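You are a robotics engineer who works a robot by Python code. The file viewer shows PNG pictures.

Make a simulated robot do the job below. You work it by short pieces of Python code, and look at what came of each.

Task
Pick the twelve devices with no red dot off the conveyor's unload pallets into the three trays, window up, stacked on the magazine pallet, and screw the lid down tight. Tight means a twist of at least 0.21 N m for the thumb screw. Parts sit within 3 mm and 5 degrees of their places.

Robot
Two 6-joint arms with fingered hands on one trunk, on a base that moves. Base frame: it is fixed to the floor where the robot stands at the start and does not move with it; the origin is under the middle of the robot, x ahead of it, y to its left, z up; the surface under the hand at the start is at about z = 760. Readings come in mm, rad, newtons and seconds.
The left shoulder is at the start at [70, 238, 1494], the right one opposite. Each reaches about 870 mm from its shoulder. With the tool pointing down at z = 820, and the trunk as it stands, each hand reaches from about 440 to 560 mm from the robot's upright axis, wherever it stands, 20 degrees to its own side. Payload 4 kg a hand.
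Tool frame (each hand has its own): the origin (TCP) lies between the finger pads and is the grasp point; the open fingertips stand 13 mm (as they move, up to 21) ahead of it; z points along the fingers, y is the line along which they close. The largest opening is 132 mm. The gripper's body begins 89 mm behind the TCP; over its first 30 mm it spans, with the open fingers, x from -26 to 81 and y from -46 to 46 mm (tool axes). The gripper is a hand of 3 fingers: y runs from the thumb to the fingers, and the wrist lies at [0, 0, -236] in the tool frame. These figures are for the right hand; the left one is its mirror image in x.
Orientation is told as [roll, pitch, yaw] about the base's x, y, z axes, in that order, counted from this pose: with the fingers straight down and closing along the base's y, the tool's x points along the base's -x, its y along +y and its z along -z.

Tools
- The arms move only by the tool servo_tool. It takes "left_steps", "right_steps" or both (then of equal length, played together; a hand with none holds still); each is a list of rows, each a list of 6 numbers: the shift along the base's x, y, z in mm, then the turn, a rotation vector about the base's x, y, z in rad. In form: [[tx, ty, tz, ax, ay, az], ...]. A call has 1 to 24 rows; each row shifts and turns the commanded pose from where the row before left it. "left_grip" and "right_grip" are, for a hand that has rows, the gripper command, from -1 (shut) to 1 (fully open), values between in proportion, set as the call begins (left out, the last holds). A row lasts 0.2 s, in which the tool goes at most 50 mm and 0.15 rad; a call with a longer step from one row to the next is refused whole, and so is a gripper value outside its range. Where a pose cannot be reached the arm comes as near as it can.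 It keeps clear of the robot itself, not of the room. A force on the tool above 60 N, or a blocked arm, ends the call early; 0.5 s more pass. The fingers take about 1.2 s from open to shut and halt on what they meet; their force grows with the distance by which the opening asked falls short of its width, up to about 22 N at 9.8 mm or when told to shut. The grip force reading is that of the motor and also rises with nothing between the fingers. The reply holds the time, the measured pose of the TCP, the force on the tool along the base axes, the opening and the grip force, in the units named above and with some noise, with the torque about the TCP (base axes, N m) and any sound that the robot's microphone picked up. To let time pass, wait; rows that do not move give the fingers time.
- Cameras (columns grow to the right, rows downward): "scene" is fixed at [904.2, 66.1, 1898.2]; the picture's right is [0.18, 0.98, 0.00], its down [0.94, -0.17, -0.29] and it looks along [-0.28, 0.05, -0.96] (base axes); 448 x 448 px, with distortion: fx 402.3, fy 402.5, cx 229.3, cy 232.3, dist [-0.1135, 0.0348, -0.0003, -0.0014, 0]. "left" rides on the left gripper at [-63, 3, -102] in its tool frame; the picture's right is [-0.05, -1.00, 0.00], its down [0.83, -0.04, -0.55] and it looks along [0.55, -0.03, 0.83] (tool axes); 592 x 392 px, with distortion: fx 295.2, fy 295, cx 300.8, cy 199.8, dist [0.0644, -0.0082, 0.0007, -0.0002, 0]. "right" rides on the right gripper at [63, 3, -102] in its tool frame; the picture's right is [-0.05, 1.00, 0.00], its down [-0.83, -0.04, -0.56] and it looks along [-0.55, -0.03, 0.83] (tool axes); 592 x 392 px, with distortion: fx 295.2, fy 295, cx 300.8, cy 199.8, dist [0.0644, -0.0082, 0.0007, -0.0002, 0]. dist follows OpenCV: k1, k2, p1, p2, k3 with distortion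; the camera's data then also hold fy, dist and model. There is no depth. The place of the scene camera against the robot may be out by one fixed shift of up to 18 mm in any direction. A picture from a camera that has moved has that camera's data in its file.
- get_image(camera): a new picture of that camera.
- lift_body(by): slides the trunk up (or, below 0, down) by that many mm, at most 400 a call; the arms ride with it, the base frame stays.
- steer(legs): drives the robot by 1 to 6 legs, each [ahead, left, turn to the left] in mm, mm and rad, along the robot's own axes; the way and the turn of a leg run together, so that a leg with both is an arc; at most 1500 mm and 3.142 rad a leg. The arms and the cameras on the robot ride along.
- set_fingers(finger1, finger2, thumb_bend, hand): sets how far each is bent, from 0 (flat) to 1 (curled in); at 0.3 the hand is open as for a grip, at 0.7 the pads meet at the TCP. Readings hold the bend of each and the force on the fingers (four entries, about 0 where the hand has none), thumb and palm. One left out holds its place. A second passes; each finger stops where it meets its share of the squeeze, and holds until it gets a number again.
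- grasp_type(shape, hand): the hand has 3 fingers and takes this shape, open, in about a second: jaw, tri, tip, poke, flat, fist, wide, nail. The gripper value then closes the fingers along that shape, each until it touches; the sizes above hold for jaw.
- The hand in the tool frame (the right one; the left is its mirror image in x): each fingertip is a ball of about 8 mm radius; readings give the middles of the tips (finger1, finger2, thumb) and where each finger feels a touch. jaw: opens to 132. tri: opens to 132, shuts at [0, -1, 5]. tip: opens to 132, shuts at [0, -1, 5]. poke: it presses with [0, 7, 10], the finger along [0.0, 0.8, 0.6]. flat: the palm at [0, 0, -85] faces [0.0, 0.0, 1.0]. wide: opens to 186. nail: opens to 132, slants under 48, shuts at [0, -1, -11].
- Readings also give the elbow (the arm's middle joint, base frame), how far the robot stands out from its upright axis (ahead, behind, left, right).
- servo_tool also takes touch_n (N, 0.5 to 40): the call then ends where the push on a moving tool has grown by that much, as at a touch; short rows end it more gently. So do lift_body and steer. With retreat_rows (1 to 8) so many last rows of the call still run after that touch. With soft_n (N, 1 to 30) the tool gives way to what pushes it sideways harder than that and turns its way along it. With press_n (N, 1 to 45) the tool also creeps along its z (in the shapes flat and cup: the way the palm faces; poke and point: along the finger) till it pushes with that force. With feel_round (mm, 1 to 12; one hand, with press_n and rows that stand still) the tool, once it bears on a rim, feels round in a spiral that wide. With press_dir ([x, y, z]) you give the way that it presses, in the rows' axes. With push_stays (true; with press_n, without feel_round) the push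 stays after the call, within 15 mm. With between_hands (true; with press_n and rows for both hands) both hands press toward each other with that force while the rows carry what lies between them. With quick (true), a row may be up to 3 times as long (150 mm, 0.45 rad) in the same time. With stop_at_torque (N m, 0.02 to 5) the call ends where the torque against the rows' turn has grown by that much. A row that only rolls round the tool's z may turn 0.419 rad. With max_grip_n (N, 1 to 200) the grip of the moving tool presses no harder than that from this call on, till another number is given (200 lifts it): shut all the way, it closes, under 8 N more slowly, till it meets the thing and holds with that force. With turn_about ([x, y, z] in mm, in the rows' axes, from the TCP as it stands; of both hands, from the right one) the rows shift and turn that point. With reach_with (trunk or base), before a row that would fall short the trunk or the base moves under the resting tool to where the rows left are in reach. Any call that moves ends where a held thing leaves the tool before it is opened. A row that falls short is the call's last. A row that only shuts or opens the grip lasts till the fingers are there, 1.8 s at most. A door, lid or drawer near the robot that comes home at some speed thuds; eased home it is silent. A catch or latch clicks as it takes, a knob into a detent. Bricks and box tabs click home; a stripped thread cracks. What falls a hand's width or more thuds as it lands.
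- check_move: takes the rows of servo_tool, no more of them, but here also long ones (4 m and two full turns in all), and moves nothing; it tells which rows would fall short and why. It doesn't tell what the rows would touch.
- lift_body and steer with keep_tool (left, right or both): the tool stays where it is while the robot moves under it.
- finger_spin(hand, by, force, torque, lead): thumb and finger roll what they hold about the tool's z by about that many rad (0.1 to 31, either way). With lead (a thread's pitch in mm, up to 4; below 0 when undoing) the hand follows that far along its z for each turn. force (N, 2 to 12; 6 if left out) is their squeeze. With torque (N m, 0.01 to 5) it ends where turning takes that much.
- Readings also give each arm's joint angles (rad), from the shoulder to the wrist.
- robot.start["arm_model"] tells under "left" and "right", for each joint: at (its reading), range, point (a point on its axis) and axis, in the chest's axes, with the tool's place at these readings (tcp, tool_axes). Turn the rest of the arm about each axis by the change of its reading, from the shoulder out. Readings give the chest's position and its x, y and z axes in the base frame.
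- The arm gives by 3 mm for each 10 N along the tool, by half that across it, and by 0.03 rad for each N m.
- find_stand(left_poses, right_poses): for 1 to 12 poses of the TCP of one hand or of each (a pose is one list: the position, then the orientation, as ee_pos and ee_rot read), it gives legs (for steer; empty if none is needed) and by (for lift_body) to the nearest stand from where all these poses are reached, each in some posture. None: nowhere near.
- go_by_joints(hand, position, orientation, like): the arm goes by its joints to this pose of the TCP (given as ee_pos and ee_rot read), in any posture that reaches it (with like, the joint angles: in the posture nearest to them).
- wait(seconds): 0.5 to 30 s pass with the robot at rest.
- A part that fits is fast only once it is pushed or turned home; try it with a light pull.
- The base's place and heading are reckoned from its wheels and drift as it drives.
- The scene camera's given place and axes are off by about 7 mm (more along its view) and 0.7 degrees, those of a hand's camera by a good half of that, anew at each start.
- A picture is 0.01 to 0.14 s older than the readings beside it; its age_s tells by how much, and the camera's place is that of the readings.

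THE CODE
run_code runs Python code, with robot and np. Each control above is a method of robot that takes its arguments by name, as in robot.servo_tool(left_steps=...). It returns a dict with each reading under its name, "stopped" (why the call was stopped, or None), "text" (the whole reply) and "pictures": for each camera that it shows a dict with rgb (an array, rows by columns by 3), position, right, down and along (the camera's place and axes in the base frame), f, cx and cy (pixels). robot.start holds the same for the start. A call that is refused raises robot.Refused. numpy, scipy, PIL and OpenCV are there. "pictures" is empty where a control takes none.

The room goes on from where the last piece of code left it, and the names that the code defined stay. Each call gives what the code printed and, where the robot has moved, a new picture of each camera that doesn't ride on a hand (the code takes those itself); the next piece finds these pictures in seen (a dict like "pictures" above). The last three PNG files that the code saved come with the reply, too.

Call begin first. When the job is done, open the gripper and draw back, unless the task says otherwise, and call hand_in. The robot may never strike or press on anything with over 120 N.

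Request:
begin()

```text
The code runs in /workdir/runs/start0.
time_s: 0.0
left_ee_pos: [432.7, 282.7, 985.7]
left_ee_rot: [-0.001, 0.004, 0.0]
left_ft_force: [0.8, 0.7, 0.7]
left_torque: [-0.02, 0.02, 0.0]
left_width: 132.0
left_grip_force: 0.0
left_shape: jaw
left_bend: [0.3, 0.3, 0.3]
left_finger forces: [0.1, 0.0, 0.0, 0.0, 0.0, 0.1]
left_fingertips: [[-11.8, 74.1, 5.6], [12.7, 74.0, 4.7], [0.5, -74.9, 4.2]]
left_joint angles: [0.051, 0.159, 0.0, 1.756, 0.162, -1.803, 1.6]
left_elbow: [116.3, 288.8, 1179.5]
right_ee_pos: [603.8, -178.7, 1146.0]
right_ee_rot: [-0.001, 0.002, 0.0]
right_ft_force: [-0.1, 0.9, -0.4]
right_torque: [0.0, 0.0, -0.02]
right_width: 131.9
right_grip_force: 0.0
right_shape: jaw
right_bend: [0.3, 0.3, 0.3]
right_finger forces: [0.0, 0.0, 0.1, 0.1, 0.0, 0.0]
right_fingertips: [[12.6, 74.1, 5.3], [-12.0, 74.4, 5.4], [0.7, -75.1, 4.6]]
right_joint angles: [0.724, -0.133, 0.0, 1.285, -0.11, -2.009, -1.529]
right_elbow: [302.4, -194.9, 1276.7]
trunk travel left (down, up): [-940.0, 0.0]
robot x, y, heading: [-1.3, -3.2, -0.002]
stands out: [644.0, 235.0, 368.0, 299.0]
chest position: [4.7, -0.3, 1493.7]
chest axes: [[1.0, 0.0, -0.0027], [0.0, 1.0, -0.0004], [0.0027, 0.0004, 1.0]]
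at 0 s; pictures: scene
```

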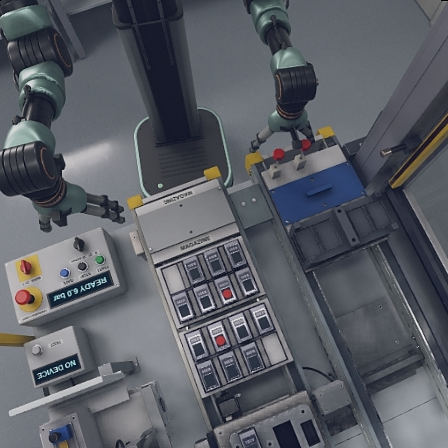

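```python
import cv2, json
from PIL import Image
print(robot.start.keys())
print({k:v for k,v in robot.start['pictures']['scene'].items() if k!='rgb'})
def save(p,name,scale=2,crop=None):
    im=p['rgb'] if isinstance(p,dict) else p
    if crop: im=im[crop[1]:crop[3],crop[0]:crop[2]]
    im=cv2.resize(np.ascontiguousarray(im),None,fx=scale,fy=scale,interpolation=cv2.INTER_CUBIC)
    Image.fromarray(im).save(name)
save(robot.start['pictures']['scene'],'s.png',3)
l=robot.get_image(camera='left'); print(l.keys()); print(l['text'])
r=robot.get_image(camera='right')
save(l['pictures']['left'],'l.png',2); save(r['pictures']['right'],'r.png',2)
print({k:v for k,v in l['pictures']['left'].items() if k!='rgb'})
print(robot.start['arm_model'])
```

```text
dict_keys(['stopped', 'text', 'time_s', 'left_ee_pos', 'left_ee_rot', 'left_ft_force', 'left_torque', 'left_width', 'left_grip_force', 'left_shape', 'left_bend', 'left_finger forces', 'left_fingertips', 'left_joint angles', 'left_elbow', 'right_ee_pos', 'right_ee_rot', 'right_ft_force', 'right_torque', 'right_width', 'right_grip_force', 'right_shape', 'right_bend', 'right_finger forces', 'right_fingertips', 'right_joint angles', 'right_elbow', 'trunk travel left (down, up)', 'robot x, y, heading', 'stands out', 'chest position', 'chest axes', 'pictures', 'arm_model'])
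{'position': array([ 904.2,   66.1, 1898.2]), 'right': array([0.1818, 0.9833, 0.    ]), 'down': array([ 0.9425, -0.1742, -0.2852]), 'along': array([-0.2804,  0.0518, -0.9585]), 'f': 402.3, 'cx': 229.3, 'cy': 232.3, 'fy': 402.5, 'dist': array([-0.1135,  0.0348, -0.0003, -0.0014,  0.    ]), 'model': 'radial', 'age_s': 0.049}
dict_keys(['stopped', 'text', 'taken', 'pictures'])
taken
{'position': array([ 495.5,  287. , 1088.4]), 'right': array([ 0.0527, -0.9987,  0.0017]), 'down': array([-0.8308, -0.0429,  0.5549]), 'along': array([-0.554 , -0.0306, -0.8319]), 'f': 295.2, 'cx': 300.8, 'cy': 199.8, 'fy': 295.0, 'dist': array([ 0.0644, -0.0082,  0.0007, -0.0002,  0.    ]), 'model': 'radial', 'age_s': 0.034}
{'left': {'at': [0.05079, 0.159, 0.0, 1.75615, 0.16319, -1.80293, 1.60064], 'range': [[-1.15192, 2.96706], [-0.40143, 2.56563], [0.0, 0.0], [0.03491, 2.51327], [-2.86234, 2.86234], [-2.00713, 2.00713], [-3.00197, 3.00197]], 'point': [[66.0, 167.3, 0.7], [66.0, 237.1, 0.7], [71.1, 252.3, -94.1], [112.8, 287.9, -313.7], [218.0, 289.7, -318.8], [426.4, 283.4, -268.5], [426.7, 283.4, -323.5]], 'axis': [[0.0, -1.0, -0.0004], [0.9986, 0.0, 0.0535], [0.0, 0.0, 0.0], [0.0085, -0.9873, -0.1585], [-0.9717, 0.0293, -0.2342], [-0.03, -0.9996, -0.0006], [-0.0044, -0.0005, 1.0]], 'slides': [False, False, False, False, False, False, False], 'tcp': [427.5, 283.5, -504.9], 'tool_axes': [[-1.0, 0.0001, -0.0044], [0.0001, 1.0, 0.0005], [0.0044, 0.0005, -1.0]]}, 'right': {'at': [0.72466, -0.13282, 0.0, 1.28421, -0.10978, -2.00922, -1.52873], 'range': [[-1.15192, 2.96706], [-0.40143, 2.56563], [0.0, 0.0], [0.03491, 2.51327], [-2.86234, 2.86234], [-2.00713, 2.00713], [-3.00197, 3.00197]], 'point': [[66.0, -168.5, 0.5], [66.0, -238.3, 0.5], [129.4, -225.5, -70.7], [299.6, -195.7, -216.9], [403.3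, -188.2, -200.5], [597.0, -180.2, -108.6], [597.2, -180.1, -163.6]], 'axis': [[0.0, -1.0, -0.0004], [-0.747, 0.0003, -0.6648], [0.0, 0.0, 0.0], [0.088, -0.9912, -0.0993], [0.9028, 0.0373, 0.4284], [0.0414, -0.9991, -0.0004], [0.0042, 0.0005, -1.0]], 'slides': [False, False, False, False, False, False, False], 'tcp': [598.0, -180.0, -345.0], 'tool_axes': [[-1.0, 0.0006, -0.0042], [0.0006, 1.0, 0.0005], [0.0042, 0.0005, -1.0]]}}
at 0 s; pictures: s.png, l.png, r.png
```

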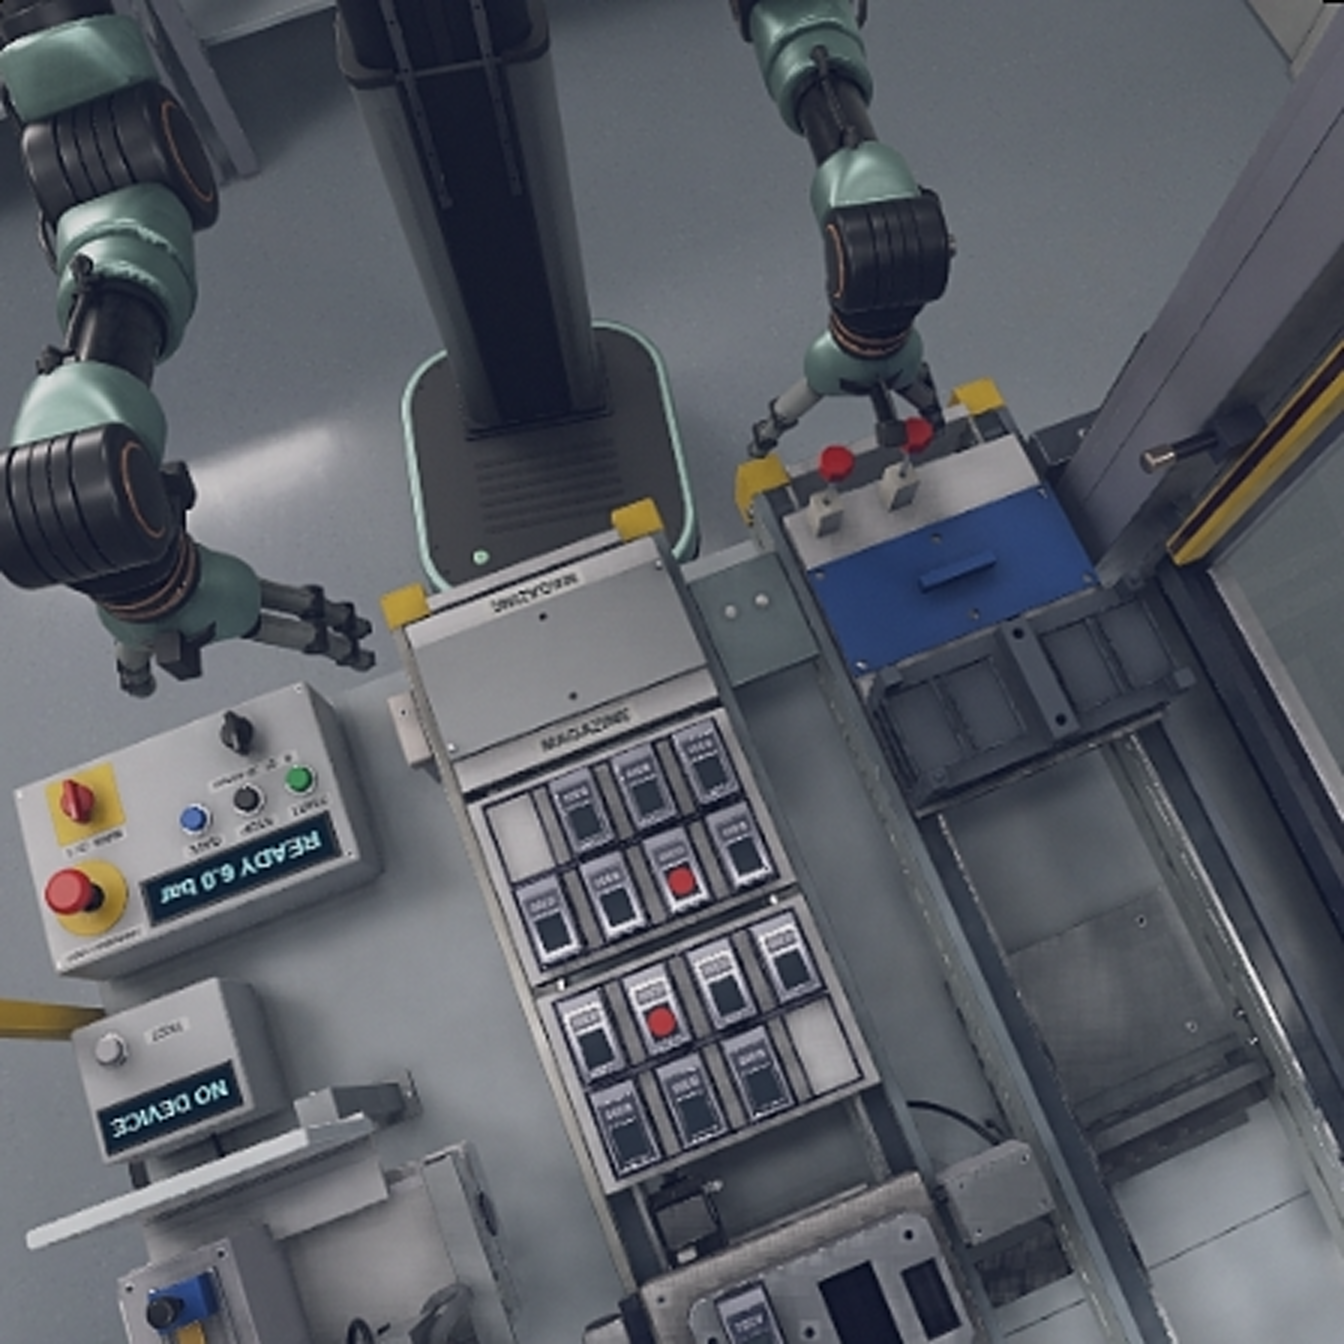

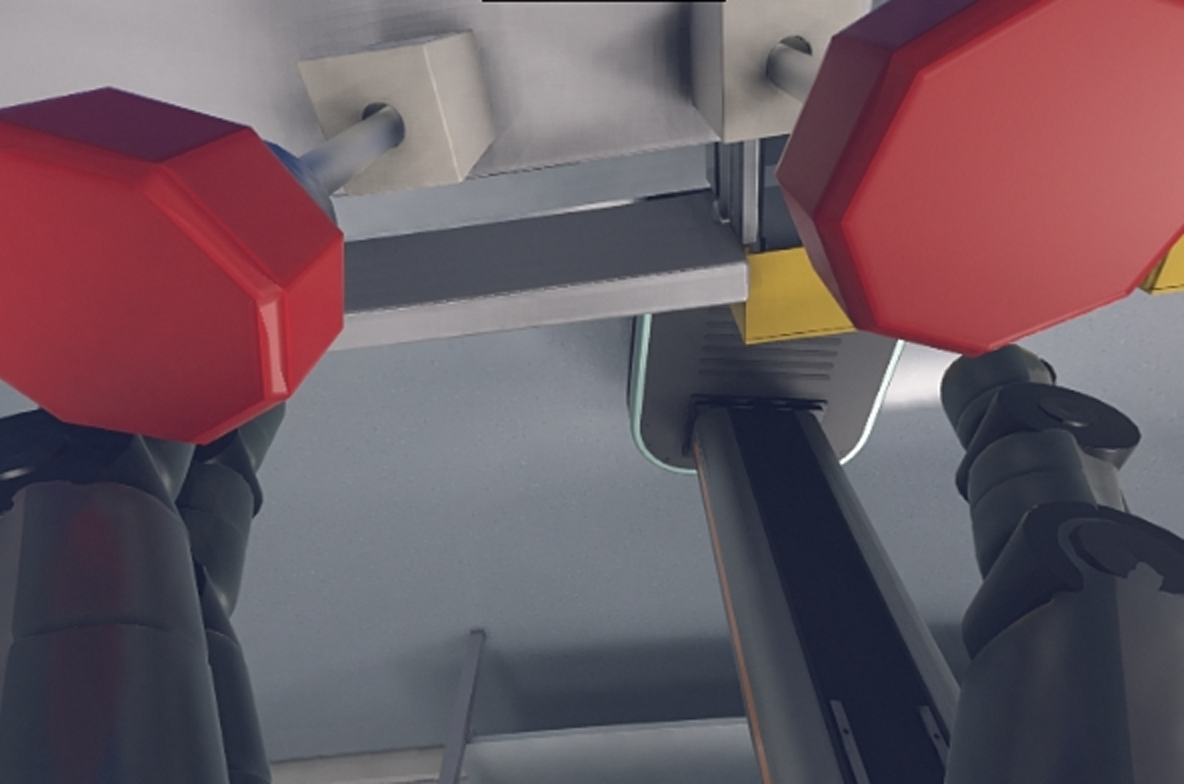

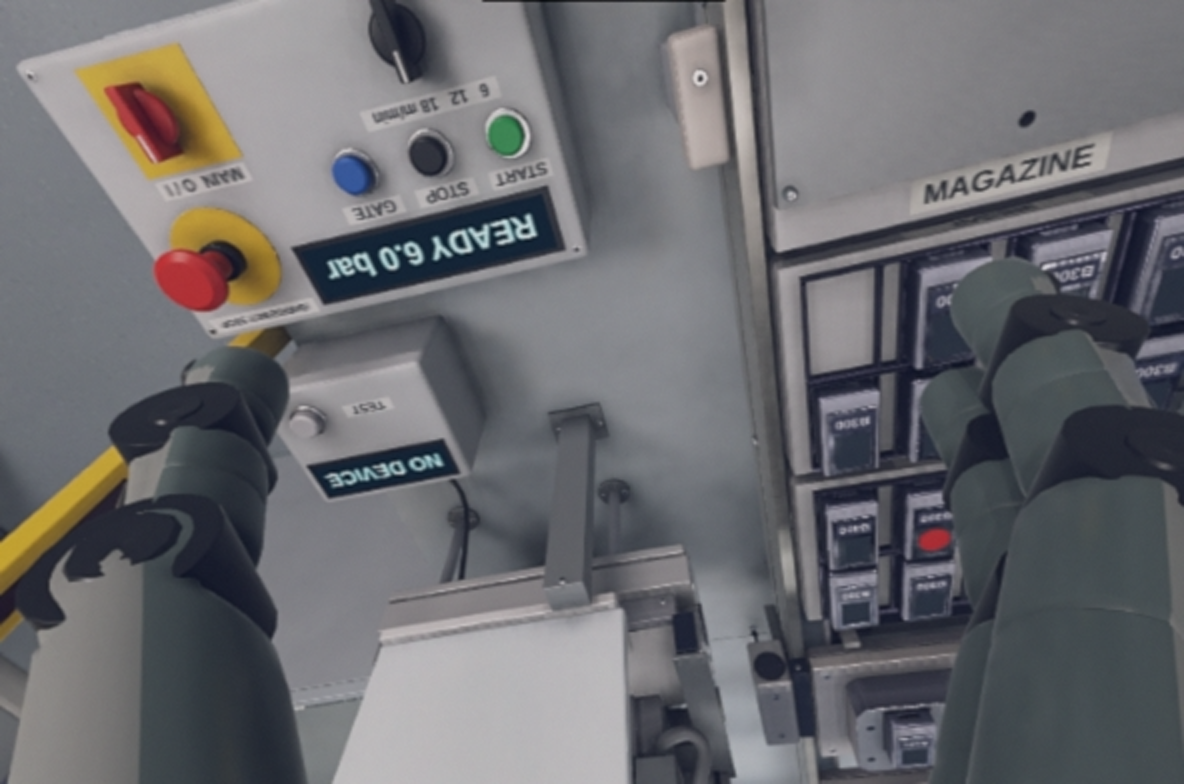

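```python
from scipy.spatial.transform import Rotation as Rot
import pickle, time
R0=np.diag([-1.,1,-1])
def rpy2R(r): return Rot.from_euler('xyz',r).as_matrix()@R0
def R2rpy(R): return Rot.from_matrix(R@R0.T).as_euler('xyz')
def K(p): return np.array([[p['f'],0,p['cx']],[0,p.get('fy',p['f']),p['cy']],[0,0,1.]])
def CR(p):
    M=np.stack([p['right'],p['down'],p['along']],1); u,s,vt=np.linalg.svd(M); return u@vt
def ray(p,uv):
    uv=np.array(uv,float).reshape(-1,1,2)
    n=cv2.undistortPoints(uv,K(p),np.array(p['dist'],float)).reshape(-1,2)
    d=np.c_[n,np.ones(len(n))]@CR(p).T
    return d
def unp(p,uv,z):
    d=ray(p,uv); o=np.array(p['position']); t=(z-o[2])/d[:,2]
    return (o+d*t[:,None]).squeeze()
def proj(p,P):
    P=np.array(P,float).reshape(-1,3); c=(P-np.array(p['position']))@CR(p)
    uv,_=cv2.projectPoints(c,np.zeros(3),np.zeros(3),K(p),np.array(p['dist'],float))
    return uv.reshape(-1,2).squeeze()
def tri(obs):
    A=np.zeros((3,3));b=np.zeros(3)
    for p,uv in obs:
        d=ray(p,uv)[0]; d/=np.linalg.norm(d); M=np.eye(3)-np.outer(d,d); A+=M; b+=M@np.array(p['position'])
    X=np.linalg.solve(A,b)
    return X,[np.round(proj(p,X)-np.array(uv),1).tolist() for p,uv in obs]
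ST=dict(robot.start)
def upd(r):
    global ST
    if 'left_ee_pos' in r or 'right_ee_pos' in r: ST.update(r)
    return r
def pose(h): return np.array(ST[h+'_ee_pos'],float), rpy2R(ST[h+'_ee_rot'])
def brief(h=None,r=None):
    r=r or ST
    for hh in ([h] if h else ['left','right']):
        print(hh,'pos',r[hh+'_ee_pos'],'rot',r[hh+'_ee_rot'],'F',r[hh+'_ft_force'],'T',r[hh+'_torque'],'w',r[hh+'_width'],'g',r[hh+'_grip_force'],'q',r[hh+'_joint angles'])
    print('  t',r['time_s'],'stopped',r['stopped'],'base',r['robot x, y, heading'],'chest',r['chest position'])
PICS={}
def shot(h,name=None,scale=2,fn=None):
    p=robot.get_image(camera=h)['pictures'][h]
    p=dict(p); p['st']={k:v for k,v in ST.items() if k not in('pictures','text','arm_model')}; p['cam']=h
    if name: PICS[name]=p; save(p,(fn or name)+'.png',scale)
    return p
PICS['s0']=robot.start['pictures']['scene']; PICS['l0']=l['pictures']['left']; PICS['r0']=r['pictures']['right']
r=robot.servo_tool(left_steps=[[-12,0,0,0,0,0]]*2+[[0,0,30,0,0,0]]*5); upd(r); print(r['text']); print(r['pictures'].keys())
shot('left','l1')
```

```text
time_s: 2.1
left_ee_pos: [412.5, 284.6, 1054.8]
left_ee_rot: [-0.001, -0.003, 0.0]
left_ft_force: [-0.3, -0.3, 0.1]
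left_torque: [0.0, -0.01, -0.02]
left_width: 132.0
left_grip_force: 0.1
left_shape: jaw
left_bend: [0.3, 0.3, 0.3]
left_finger forces: [0.0, 0.0, 0.0, 0.0, 0.0, 0.1]
left_fingertips: [[-11.8, 74.1, 5.6], [12.7, 74.0, 4.7], [0.5, -74.9, 4.2]]
left_joint angles: [0.04, 0.208, 0.0, 1.988, 0.23, -2.014, 1.663]
left_elbow: [111.2, 302.6, 1182.6]
left hand out of reach, approached as far as the arm can: row 5 (row 5: joint 5 at its end (1 is at the shoulder); short by 21.0 mm and 0.0 rad)
right_ee_pos: [604.0, -179.1, 1146.0]
right_ee_rot: [-0.001, 0.002, 0.0]
right_ft_force: [0.3, -0.3, -0.1]
right_torque: [-0.01, 0.01, 0.04]
right_width: 131.9
right_grip_force: 0.0
right_shape: jaw
right_bend: [0.3, 0.3, 0.3]
right_finger forces: [0.1, 0.0, 0.0, 0.0, 0.0, 0.0]
right_fingertips: [[12.6, 74.1, 5.3], [-12.0, 74.4, 5.4], [0.7, -75.1, 4.6]]
right_joint angles: [0.726, -0.133, 0.0, 1.281, -0.11, -2.009, -1.529]
right_elbow: [301.7, -195.2, 1276.2]
left joints allow a turn about the tool's z of: [4.538, -1.222]
trunk travel left (down, up): [-940.0, 0.0]
robot x, y, heading: [-1.3, -3.2, -0.002]
stands out: [645.0, 235.0, 367.0, 299.0]
chest position: [4.6, -0.3, 1493.7]
chest axes: [[1.0, 0.0, -0.0026], [0.0, 1.0, -0.0004], [0.0026, 0.0004, 1.0]]
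dict_keys([])
at 2 s; pictures: scene, l1.png
```

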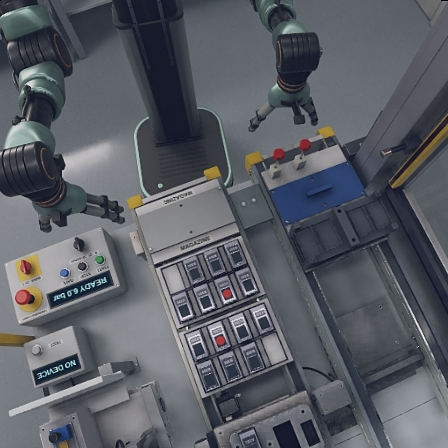

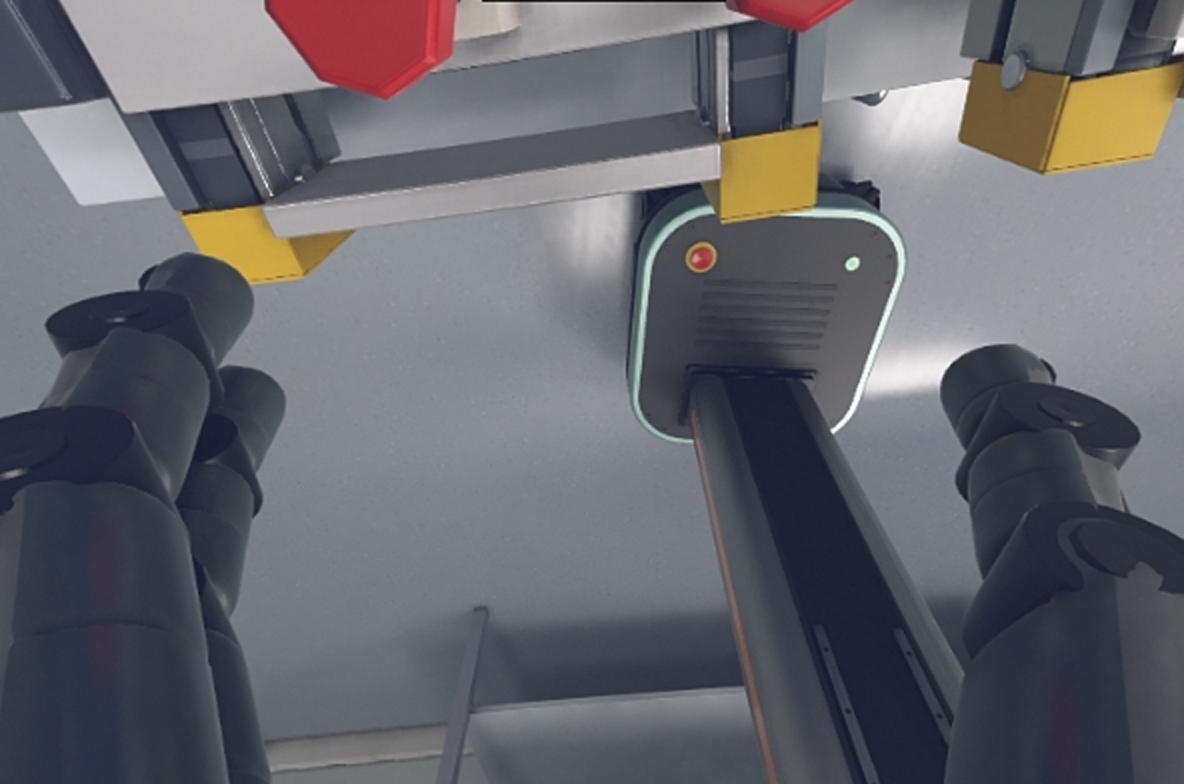

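```python
from scipy.optimize import least_squares
AM=robot.start['arm_model']
def fk(h,q,chest=None,axes=None,full=False):
    m=AM[h]; Rm=np.eye(3); t=np.zeros(3); pts=[]
    for i in range(7):
        a=np.array(m['axis'][i],float); p=np.array(m['point'][i],float)
        pts.append(Rm@p+t)
        if np.linalg.norm(a)<1e-6: continue
        a/=np.linalg.norm(a); th=q[i]-m['at'][i]
        Kx=np.array([[0,-a[2],a[1]],[a[2],0,-a[0]],[-a[1],a[0],0]])
        Ri=np.eye(3)+np.sin(th)*Kx+(1-np.cos(th))*Kx@Kx
        t=t+Rm@(p-Ri@p); Rm=Rm@Ri
    P=Rm@np.array(m['tcp'])+t; T=Rm@np.array(m['tool_axes']).T
    c=np.array(chest if chest is not None else ST['chest position']); A=np.array(axes if axes is not None else ST['chest axes']).T
    if full: return A@P+c, A@T, np.array([A@x+c for x in pts])
    return A@P+c, A@T
for h in ['left','right']:
    P,T=fk(h,ST[h+'_joint angles']); print(P,R2rpy(T),ST[h+'_ee_pos'])
IDX=[0,1,3,4,5,6]
def ik(h,P,T,q0=None,chest=None,axes=None):
    q0=np.array(q0 if q0 is not None else ST[h+'_joint angles'],float)
    rg=np.array(AM[h]['range'])[IDX]
    def f(x):
        q=np.zeros(7); q[IDX]=x; p,t=fk(h,q,chest,axes)
        return np.r_[p-P,300*Rot.from_matrix(t@T.T).as_rotvec()]
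    s=least_squares(f,np.clip(q0[IDX],rg[:,0]+1e-4,rg[:,1]-1e-4),bounds=(rg[:,0],rg[:,1]),max_nfev=40)
    q=np.zeros(7); q[IDX]=s.x
    return q,np.linalg.norm(s.fun)
t0=time.time()
for y in [-200,0,150,300]:
    print('y',y)
    for z in [1200,1150,1100,1050,1000,950,900]:
        print(z,' '.join('%4d'%x if ik('right',np.array([x,y,z]),R0)[1]<2 else '   .' for x in range(300,800,50)))
print(time.time()-t0)
```

```text
[ 410.54486967  282.33552258 1055.85536638] [ 0.00050694 -0.00453281 -0.00029977] [412.5, 284.6, 1054.8]
[ 601.79901855 -180.31432303 1146.98433637] [-2.38142054e-04  1.34496247e-05  1.44749281e-05] [604.0, -179.1, 1146.0]
y -200
1200    .    .    .    .    .    .    .  650  700    .
1150    .    .    .    .    .    .    .  650  700    .
1100    .    .    .    .    .  550  600  650    .    .
1050  300  350  400  450  500  550  600  650    .    .
1000  300  350  400  450  500  550  600  650    .    .
950  300  350  400  450  500  550  600    .    .    .
900  300  350  400  450  500  550  600    .    .    .
y 0
1200    .    .    .    .    .    .    .  650    .    .
1150    .    .    .    .    .    .    .  650    .    .
1100    .    .    .    .    .    .    .    .    .    .
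1050    .    .    .    .    .    .    .    .    .    .
1000    .    .    .    .    .    .  600    .    .    .
950    .    .    .    .    .    .    .    .    .    .
900    .    .    .    .    .    .    .    .    .    .
y 150
1200    .    .    .    .    .    .    .    .    .    .
1150    .    .    .    .    .    .    .    .    .    .
1100    .    .    .    .    .    .    .    .    .    .
1050    .    .    .    .    .    .    .    .    .    .
1000    .    .    .    .    .    .    .    .    .    .
950    .    .    .    .    .    .    .    .    .    .
900    .    .    .    .    .    .    .    .    .    .
y 300
1200    .    .    .    .    .    .    .    .    .    .
1150    .    .    .    .    .    .    .    .    .    .
1100    .    .    .    .    .    .    .    .    .    .
1050    .    .    .    .    .    .    .    .    .    .
1000    .    .    .    .    .    .    .    .    .    .
950    .    .    .    .    .    .    .    .    .    .
900    .    .    .    .    .    .    .    .    .    .
13.076250076293945
at 2 s; pictures: none, as the robot has not moved
```

```python
s0,r0,l0,l1=PICS['s0'],PICS['r0'],PICS['l0'],PICS['l1']
def S(u,v,k=3): return ((u+.5)/k-.5,(v+.5)/k-.5)
print('hole',tri([(s0,S(573,695)),(r0,S(1027,118,2))]))
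print('pin',tri([(s0,S(452,746)),(r0,S(791,193,2))]))
print('reddot',tri([(s0,S(661,1022)),(r0,S(935,540,2))]))
print('start',tri([(s0,S(298,778)),(r0,S(506,135,2))]))
print('estop',tri([(s0,S(66,892)),(r0,S(190,280,2))]))
print('holder',tri([(s0,S(898,476)),(l0,S(383,124,2))]))
print('knob edge',tri([(l0,S(203,443,2)),(l1,S(386,97,2))]))
print('yellow',tri([(l0,S(747,343,2)),(l1,S(722,221,2))]))
save(seen['scene'],'s.png',6,(235,110,420,300))
```

```text
hole (array([601.27211319,  23.28886922, 930.88158133]), [[-0.0, 0.1], [0.3, -0.2]])
pin (array([627.35847014, -82.70047027, 932.55764165]), [[-0.2, 0.2], [0.6, -0.5]])
reddot (array([877.86846845,  47.89928107, 941.68344998]), [[-0.5, 0.5], [1.2, -0.5]])
start (array([ 606.30908737, -238.90040906,  844.64831954]), [[-0.4, 0.2], [0.9, -0.4]])
estop (array([ 679.09226681, -444.11896336,  880.70592776]), [[-1.6, -0.4], [4.0, 0.3]])
holder (array([476.26993808, 323.39949256, 981.34203506]), [[-0.6, 0.3], [-5.2, 0.7]])
knob edge (array([ 458.24943276,  323.68132765, 1042.41193813]), [[-3.6, -1.1], [1.7, 1.2]])
yellow (array([403.08932014, 234.02208909, 911.6872788 ]), [[-1.7, 0.4], [1.3, -0.4]])
at 2 s; pictures: s.png
```

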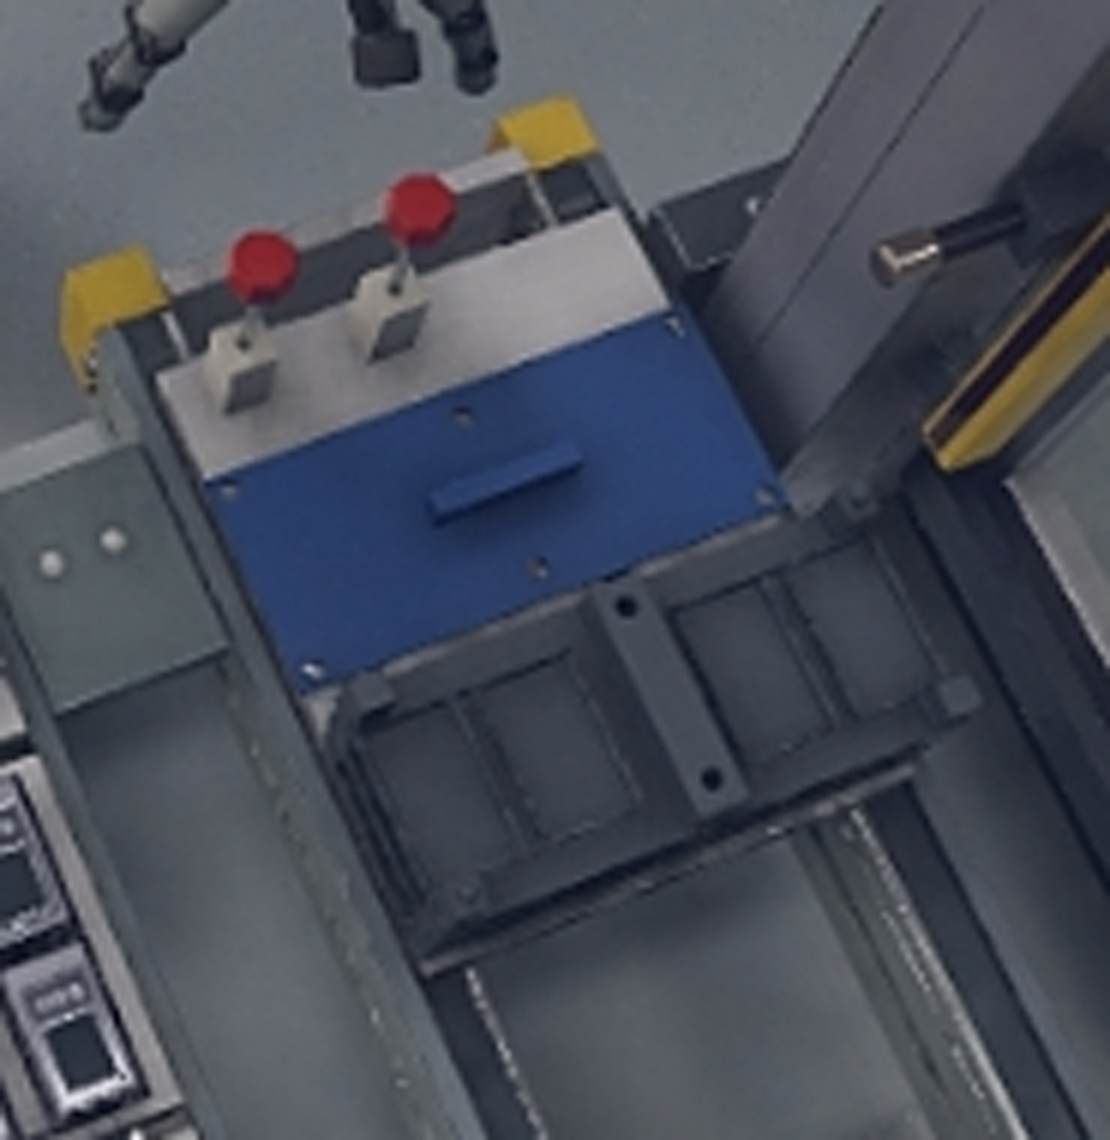

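```python
def ortho(p,z,x0,x1,y0,y1,res=1.0,ang=0.,org=(0,0),grid=50,fn=None):
    # image: right=+y', down=+x' ; frame rotated by ang about org
    xs=np.arange(x0,x1,res); ys=np.arange(y0,y1,res)
    X,Y=np.meshgrid(xs,ys,indexing='ij'); c,s=np.cos(ang),np.sin(ang)
    P=np.stack([org[0]+c*X-s*Y,org[1]+s*X+c*Y,np.full_like(X,z)],-1).reshape(-1,3)
    cc=(P-np.array(p['position']))@CR(p); xn=cc[:,0]/cc[:,2]; yn=cc[:,1]/cc[:,2]
    k1,k2,p1,p2,k3=p['dist']; r2=xn*xn+yn*yn; d=1+k1*r2+k2*r2*r2+k3*r2**3
    u=p['f']*(xn*d+2*p1*xn*yn+p2*(r2+2*xn*xn))+p['cx']; v=p['fy']*(yn*d+p1*(r2+2*yn*yn)+2*p2*xn*yn)+p['cy']
    bad=(cc[:,2]<=0)|(r2>3); u[bad]=-10
    im=cv2.remap(p['rgb'],u.reshape(X.shape).astype('f4'),v.reshape(X.shape).astype('f4'),cv2.INTER_CUBIC)
    if grid:
        ov=im.copy()
        for g in np.arange(np.ceil(x0/grid)*grid,x1,grid):
            i=int(round((g-x0)/res)); cv2.line(ov,(0,i),(im.shape[1],i),(0,255,0),1)
        for g in np.arange(np.ceil(y0/grid)*grid,y1,grid):
            j=int(round((g-y0)/res)); cv2.line(ov,(j,0),(j,im.shape[0]),(0,255,0),1)
        im=cv2.addWeighted(im,.78,ov,.22,0)
        for g in np.arange(np.ceil(x0/grid)*grid,x1,grid):
            cv2.putText(im,'%d'%g,(2,int((g-x0)/res)-2),0,.45,(255,255,0),1)
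        for g in np.arange(np.ceil(y0/grid)*grid,y1,grid):
            cv2.putText(im,'%d'%g,(int((g-y0)/res)+2,12),0,.45,(255,255,0),1)
    if fn: Image.fromarray(im).save(fn)
    return im
ortho(seen['scene'],932,350,1100,-300,650,0.75,fn='o.png');
```

```text
at 2 s; pictures: o.png
```

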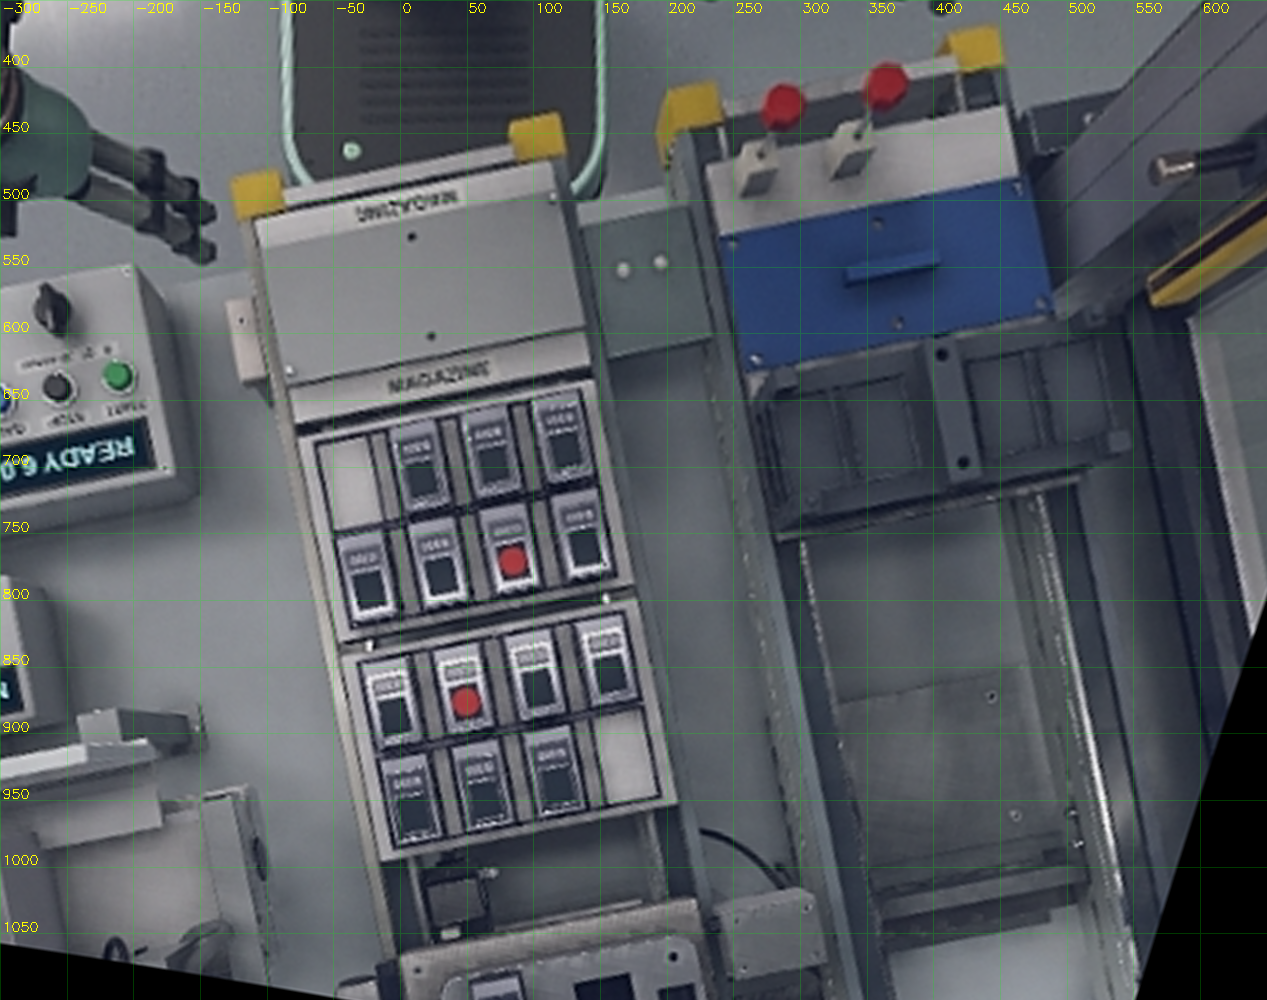

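```python
ortho(seen['scene'],0,-1200,900,-1100,1300,2.5,grid=200,fn='o.png');
ortho(PICS['l1'],0,-1800,700,-1300,1700,3,grid=200,fn='o2.png');
print(robot.find_stand(right_poses=[[960,10,945,0,0,0.19],[930,130,945,0,0,0.19]])['text'])
```

```text
legs: None
by: None
at 2 s; pictures: scene, o.png, o2.png
```

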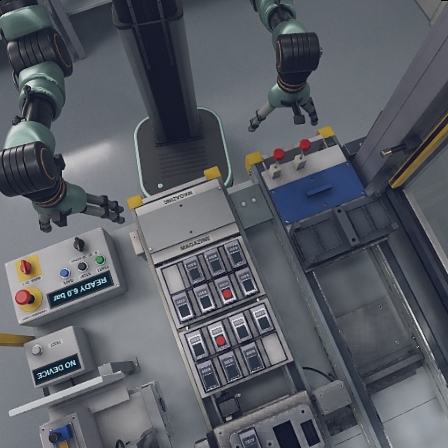

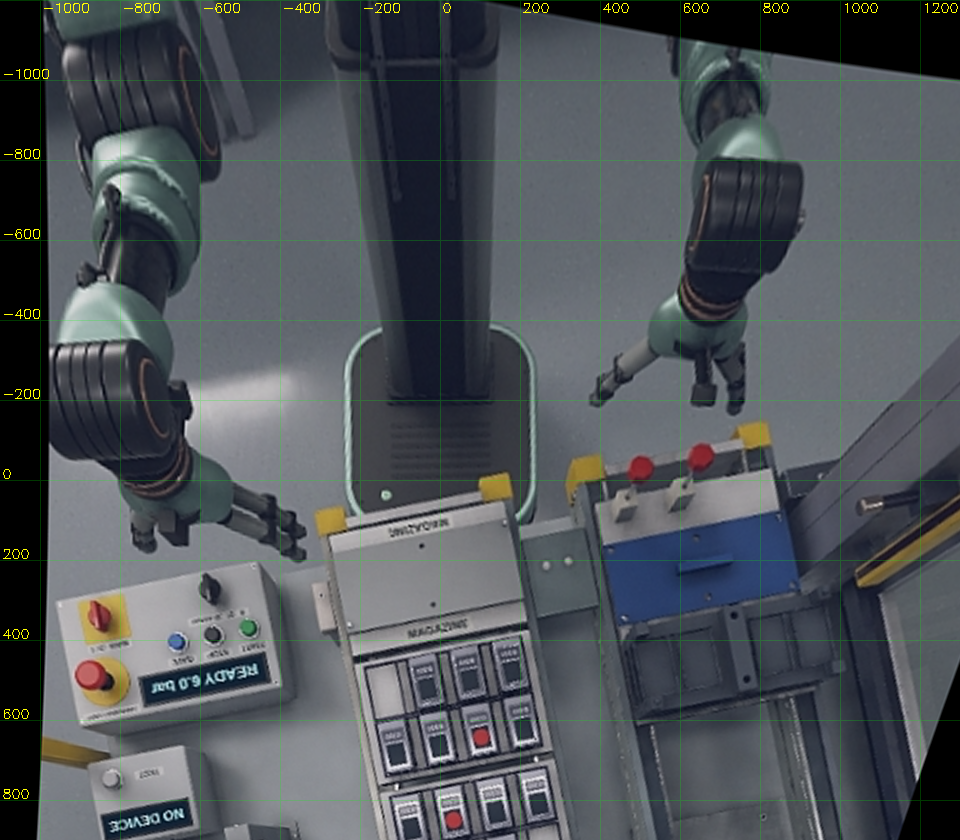

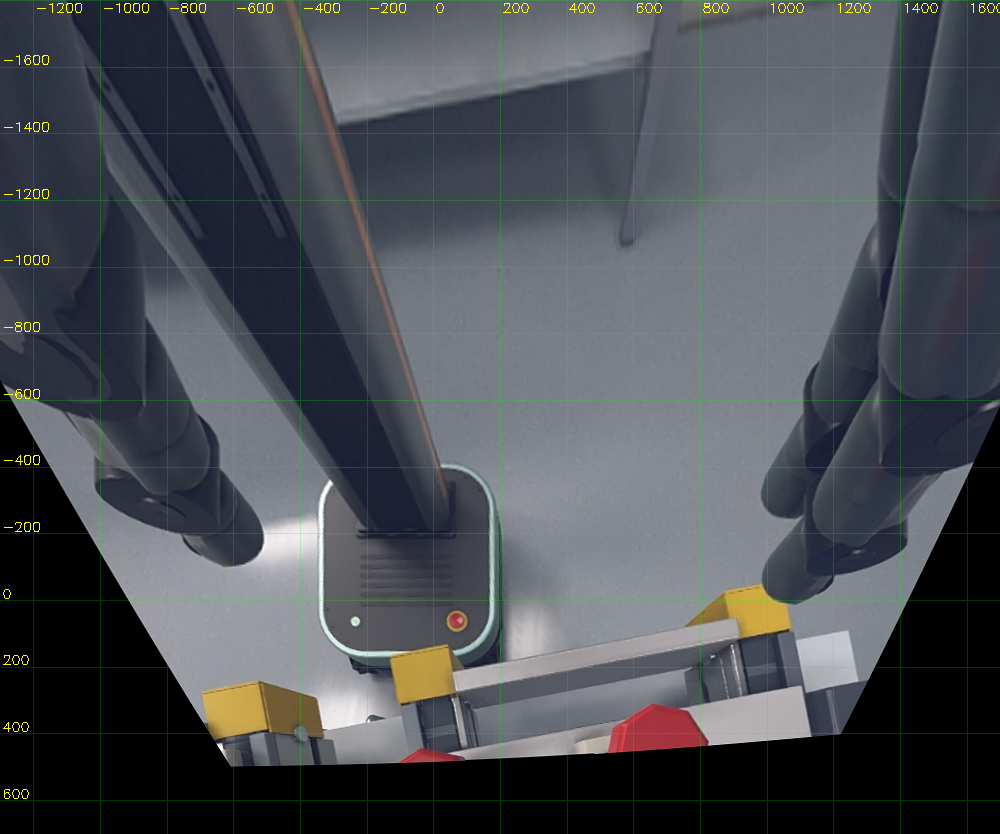

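```python
r=upd(robot.steer(legs=[[-330,0,0],[0,0,0.19]])); brief(); print(r['text'][-500:])
shot('right','r1'); shot('left','l2');
```

```text
left pos [16.7, 358.1, 1054.6] rot [-0.002, -0.005, 0.197] F [1.1, 0.4, 0.2] T [0.01, 0.03, -0.01] w 132.0 g 0.1 q [0.038, 0.211, 0.0, 1.991, 0.236, -2.011, 1.667]
right pos [293.2, -58.3, 1146.8] rot [0.0, 0.001, 0.194] F [-0.2, 0.4, -0.4] T [-0.04, -0.01, 0.01] w 131.9 g 0.0 q [0.726, -0.133, 0.0, 1.283, -0.11, -2.009, -1.529]
  t 5.6 stopped None base [-328.2, -2.6, 0.195] chest [-329.5, 2.4, 1494.2]
0.3, 0.3]
right_finger forces: [0.1, 0.0, 0.0, 0.1, 0.0, 0.0]
right_fingertips: [[12.6, 74.1, 5.3], [-12.0, 74.4, 5.4], [0.7, -75.1, 4.6]]
right_joint angles: [0.726, -0.133, 0.0, 1.283, -0.11, -2.009, -1.529]
right_elbow: [4.4, -134.7, 1276.5]
trunk travel left (down, up): [-940.0, 0.0]
robot x, y, heading: [-328.2, -2.6, 0.195]
stands out: [644.0, 249.0, 367.0, 298.0]
chest position: [-329.5, 2.4, 1494.2]
chest axes: [[0.9809, 0.1944, -0.0022], [-0.1944, 0.9809, -0.0011], [0.002, 0.0015, 1.0]]
at 6 s; pictures: scene, r1.png, l2.png
```

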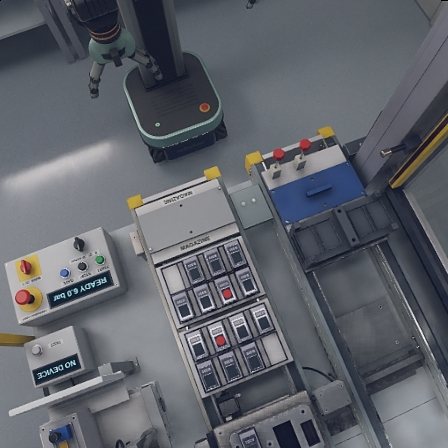

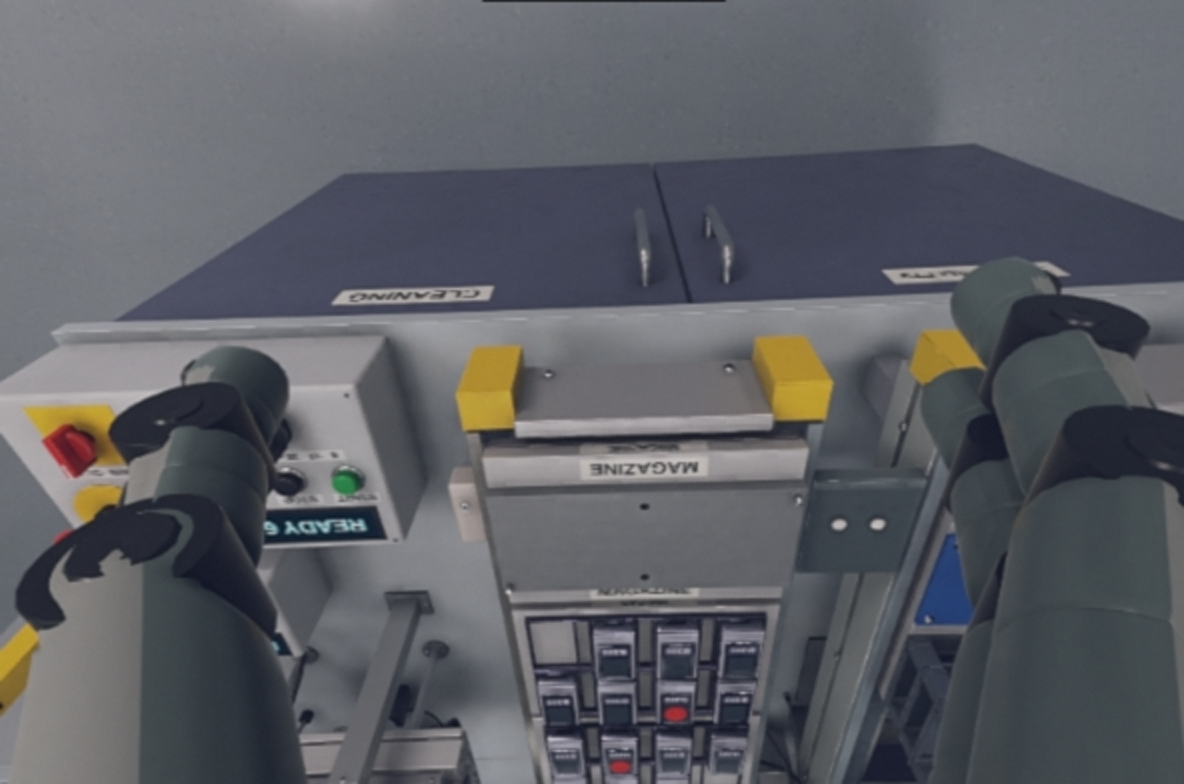

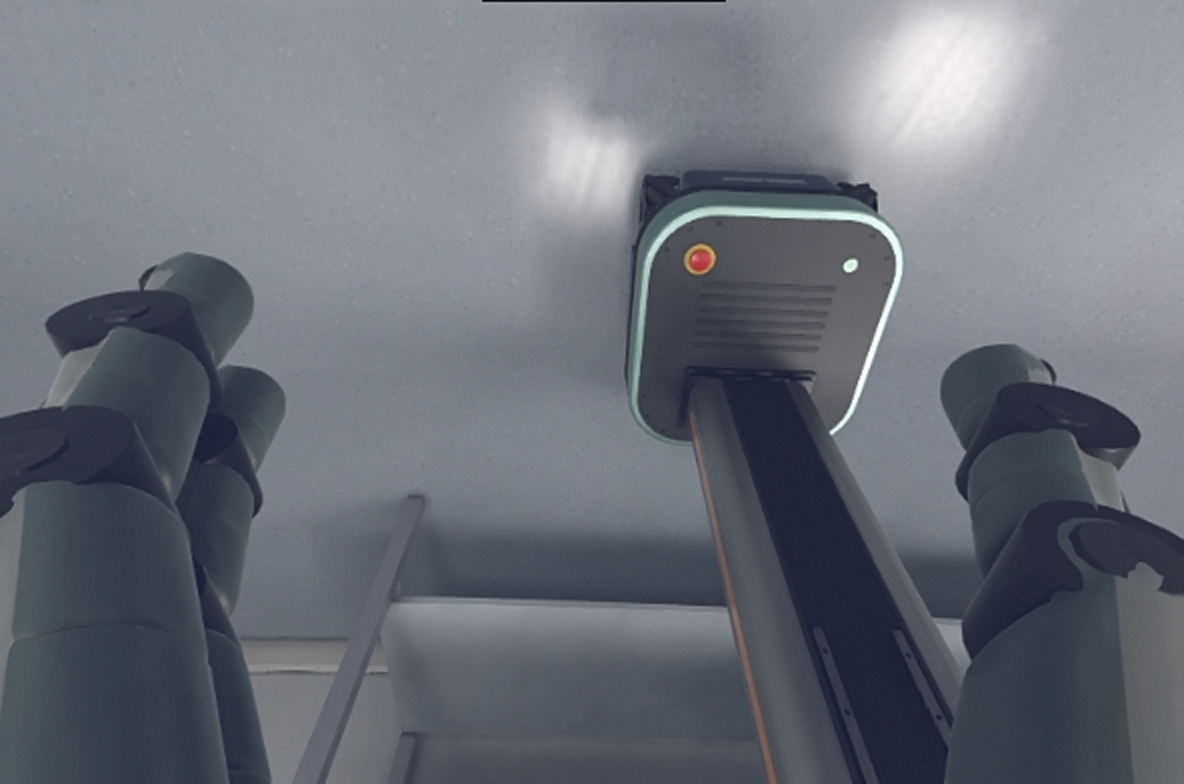

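```python
def fkj(h,q):
    m=AM[h]; Rm=np.eye(3); t=np.zeros(3); pts=[];axs=[]
    for i in IDX:
        a=np.array(m['axis'][i],float); a/=np.linalg.norm(a); p=np.array(m['point'][i],float)
        pts.append(Rm@p+t); axs.append(Rm@a); th=q[i]-m['at'][i]
        Kx=np.array([[0,-a[2],a[1]],[a[2],0,-a[0]],[-a[1],a[0],0]])
        Ri=np.eye(3)+np.sin(th)*Kx+(1-np.cos(th))*Kx@Kx
        t=t+Rm@(p-Ri@p); Rm=Rm@Ri
    P=Rm@np.array(m['tcp'])+t; T=Rm@np.array(m['tool_axes']).T
    axs=np.array(axs); pts=np.array(pts)
    J=np.r_[np.cross(axs,P-pts).T,300*axs.T]
    return P,T,J,pts
def ikc(h,P,T,q0,it=30):
    q=np.array(q0,float); rg=np.array(AM[h]['range'])
    for k in range(it):
        p,t,J,pts=fkj(h,q); e=np.r_[P-p,300*cv2.Rodrigues(T@t.T)[0].ravel()]
        n=np.linalg.norm(e)
        if n<0.05: break
        dq=np.linalg.solve(J.T@J+(25+n)*np.eye(6),J.T@e); dq*=min(1,0.5/np.abs(dq).max())
        q[IDX]+=dq; q=np.clip(q,rg[:,0],rg[:,1])
    return q,n,pts
def Rz(a): return Rot.from_euler('z',a).as_matrix()
t0=time.time()
for dz in [-330,-380,-430,-480,-550]:
    print('TCP z (trunk top)',1494+dz, ' rows: azimuth from shoulder (deg, + inward), cols radius; entry = wrist pitch*-100')
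    for az in [20,10,0,-15,-30,-45,-60,-75,-90]:
        row=[]
        for rad in range(200,660,40):
            P=np.array([66+rad*np.cos(np.radians(az)),-238+rad*np.sin(np.radians(az)),dz])
            q,n,_=ikc('right',P,Rz(np.radians(az))@R0,[0.5,0.3,0,1.4,0.2,-1.7,-1.5],25)
            row.append('%d:%3d'%(rad,-q[5]*100) if n<1 else '   .   ')
        print('%4d'%az,' '.join(row))
print(time.time()-t0)
```

```text
TCP z (trunk top) 1164  rows: azimuth from shoulder (deg, + inward), cols radius; entry = wrist pitch*-100
  20    .       .       .       .       .       .       .       .       .       .    600:181    .   
  10    .       .       .       .       .       .       .       .       .    560:197 600:182    .   
   0    .       .       .       .       .       .       .       .       .    560:197 600:182    .   
 -15    .       .       .       .       .       .       .       .       .    560:196 600:182    .   
 -30    .       .       .       .    360:165 400:185 440:194 480:198 520:197 560:191 600:180    .   
 -45    .       .       .       .       .       .       .    480:149 520:172 560:179 600:176    .   
 -60    .       .       .       .       .       .       .       .       .       .    600:106    .   
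 -75    .       .       .       .       .       .       .       .       .       .       .       .   
 -90    .       .       .       .       .       .       .       .       .       .       .       .   
TCP z (trunk top) 1114  rows: azimuth from shoulder (deg, + inward), cols radius; entry = wrist pitch*-100
  20    .       .       .       .       .       .       .       .       .    560:183 600:168    .   
  10    .       .       .       .       .       .       .       .    520:195 560:185 600:169    .   
   0    .       .       .       .       .       .       .       .    520:196 560:185 600:169    .   
 -15    .    240:200    .       .       .       .       .       .    520:194 560:184 600:168    .   
 -30    .       .       .    320:148 360:168 400:179 440:185 480:187 520:185 560:180 600:167    .   
 -45    .       .       .       .       .       .       .    480:152 520:165 560:169 600:163    .   
 -60    .       .       .       .       .       .       .       .       .    560: 94 600:153    .   
 -75    .       .       .       .       .       .       .       .       .       .    600:111    .   
 -90    .       .       .       .       .       .       .       .       .       .       .       .   
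TCP z (trunk top) 1064  rows: azimuth from shoulder (deg, + inward), cols radius; entry = wrist pitch*-100
  20    .       .       .       .       .       .       .       .    520:179 560:169 600:150    .   
  10 200:195 240:199    .       .       .    400:199 440:195 480:189 520:182 560:171 600:151    .   
   0    .       .       .       .       .       .    440:197 480:191 520:183 560:171 600:151    .   
 -15 200:186 240:191 280:194 320:196 360:197 400:195 440:192 480:188 520:181 560:170 600:151    .   
 -30 200:122 240:134 280:147 320:158 360:167 400:173 440:176 480:176 520:174 560:167 600:150    .   
 -45    .       .       .       .       .       .    440:136 480:150 520:157 560:158 600:148    .   
 -60    .       .       .       .       .       .       .       .    520:112 560:138 600:142    .   
 -75    .       .       .       .       .       .       .       .       .       .    600:128    .   
 -90    .       .       .       .       .       .       .       .       .       .    600:105    .   
TCP z (trunk top) 1014  rows: azimuth from shoulder (deg, + inward), cols radius; entry = wrist pitch*-100
  20    .       .       .       .       .       .       .    480:172 520:165 560:153    .       .   
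  10 200:180 240:184 280:187 320:187 360:187 400:184 440:181 480:175 520:167 560:154    .       .   
   0 200:184 240:188 280:190 320:191 360:189 400:187 440:182 480:176 520:168 560:155    .       .   
 -15 200:175 240:179 280:182 320:183 360:183 400:182 440:179 480:174 520:166 560:154    .       .   
 -30 200:146 240:149 280:153 320:158 360:162 400:165 440:166 480:165 520:161 560:152    .       .   
 -45    .       .       .    320: 88 360:114 400:129 440:139 480:146 520:149 560:146    .       .   
 -60    .       .       .       .       .       .       .    480:102 520:123 560:133    .       .   
 -75    .       .       .       .       .       .       .       .       .    560:107    .       .   
 -90    .       .       .       .       .       .       .       .       .       .       .       .   
TCP z (trunk top) 944  rows: azimuth from shoulder (deg, + inward), cols radius; entry = wrist pitch*-100
  20 200:153 240:156 280:159 320:160 360:160 400:159 440:156 480:151 520:142    .       .       .   
  10 200:159 240:163 280:166 320:166 360:166 400:164 440:160 480:153 520:143    .       .       .   
   0 200:162 240:166 280:168 320:168 360:168 400:165 440:161 480:154 520:143    .       .       .   
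 -15 200:157 240:160 280:163 320:164 360:164 400:162 440:158 480:152 520:142    .       .       .   
 -30 200:143 240:145 280:147 320:149 360:151 400:151 440:150 480:147 520:139    .       .       .   
 -45 200:120 240:118 280:119 320:122 360:126 400:130 440:134 480:135 520:133    .       .       .   
 -60 200: 89 240: 78 280: 72 320: 74 360: 83 400: 94 440:105 480:114 520:120    .       .       .   
 -75    .       .       .       .       .       .    440: 56 480: 81 520: 99    .       .       .   
 -90    .       .       .       .       .       .       .       .    520: 76    .       .       .   
3.6500725746154785
at 6 s; pictures: none, as the robot has not moved
```

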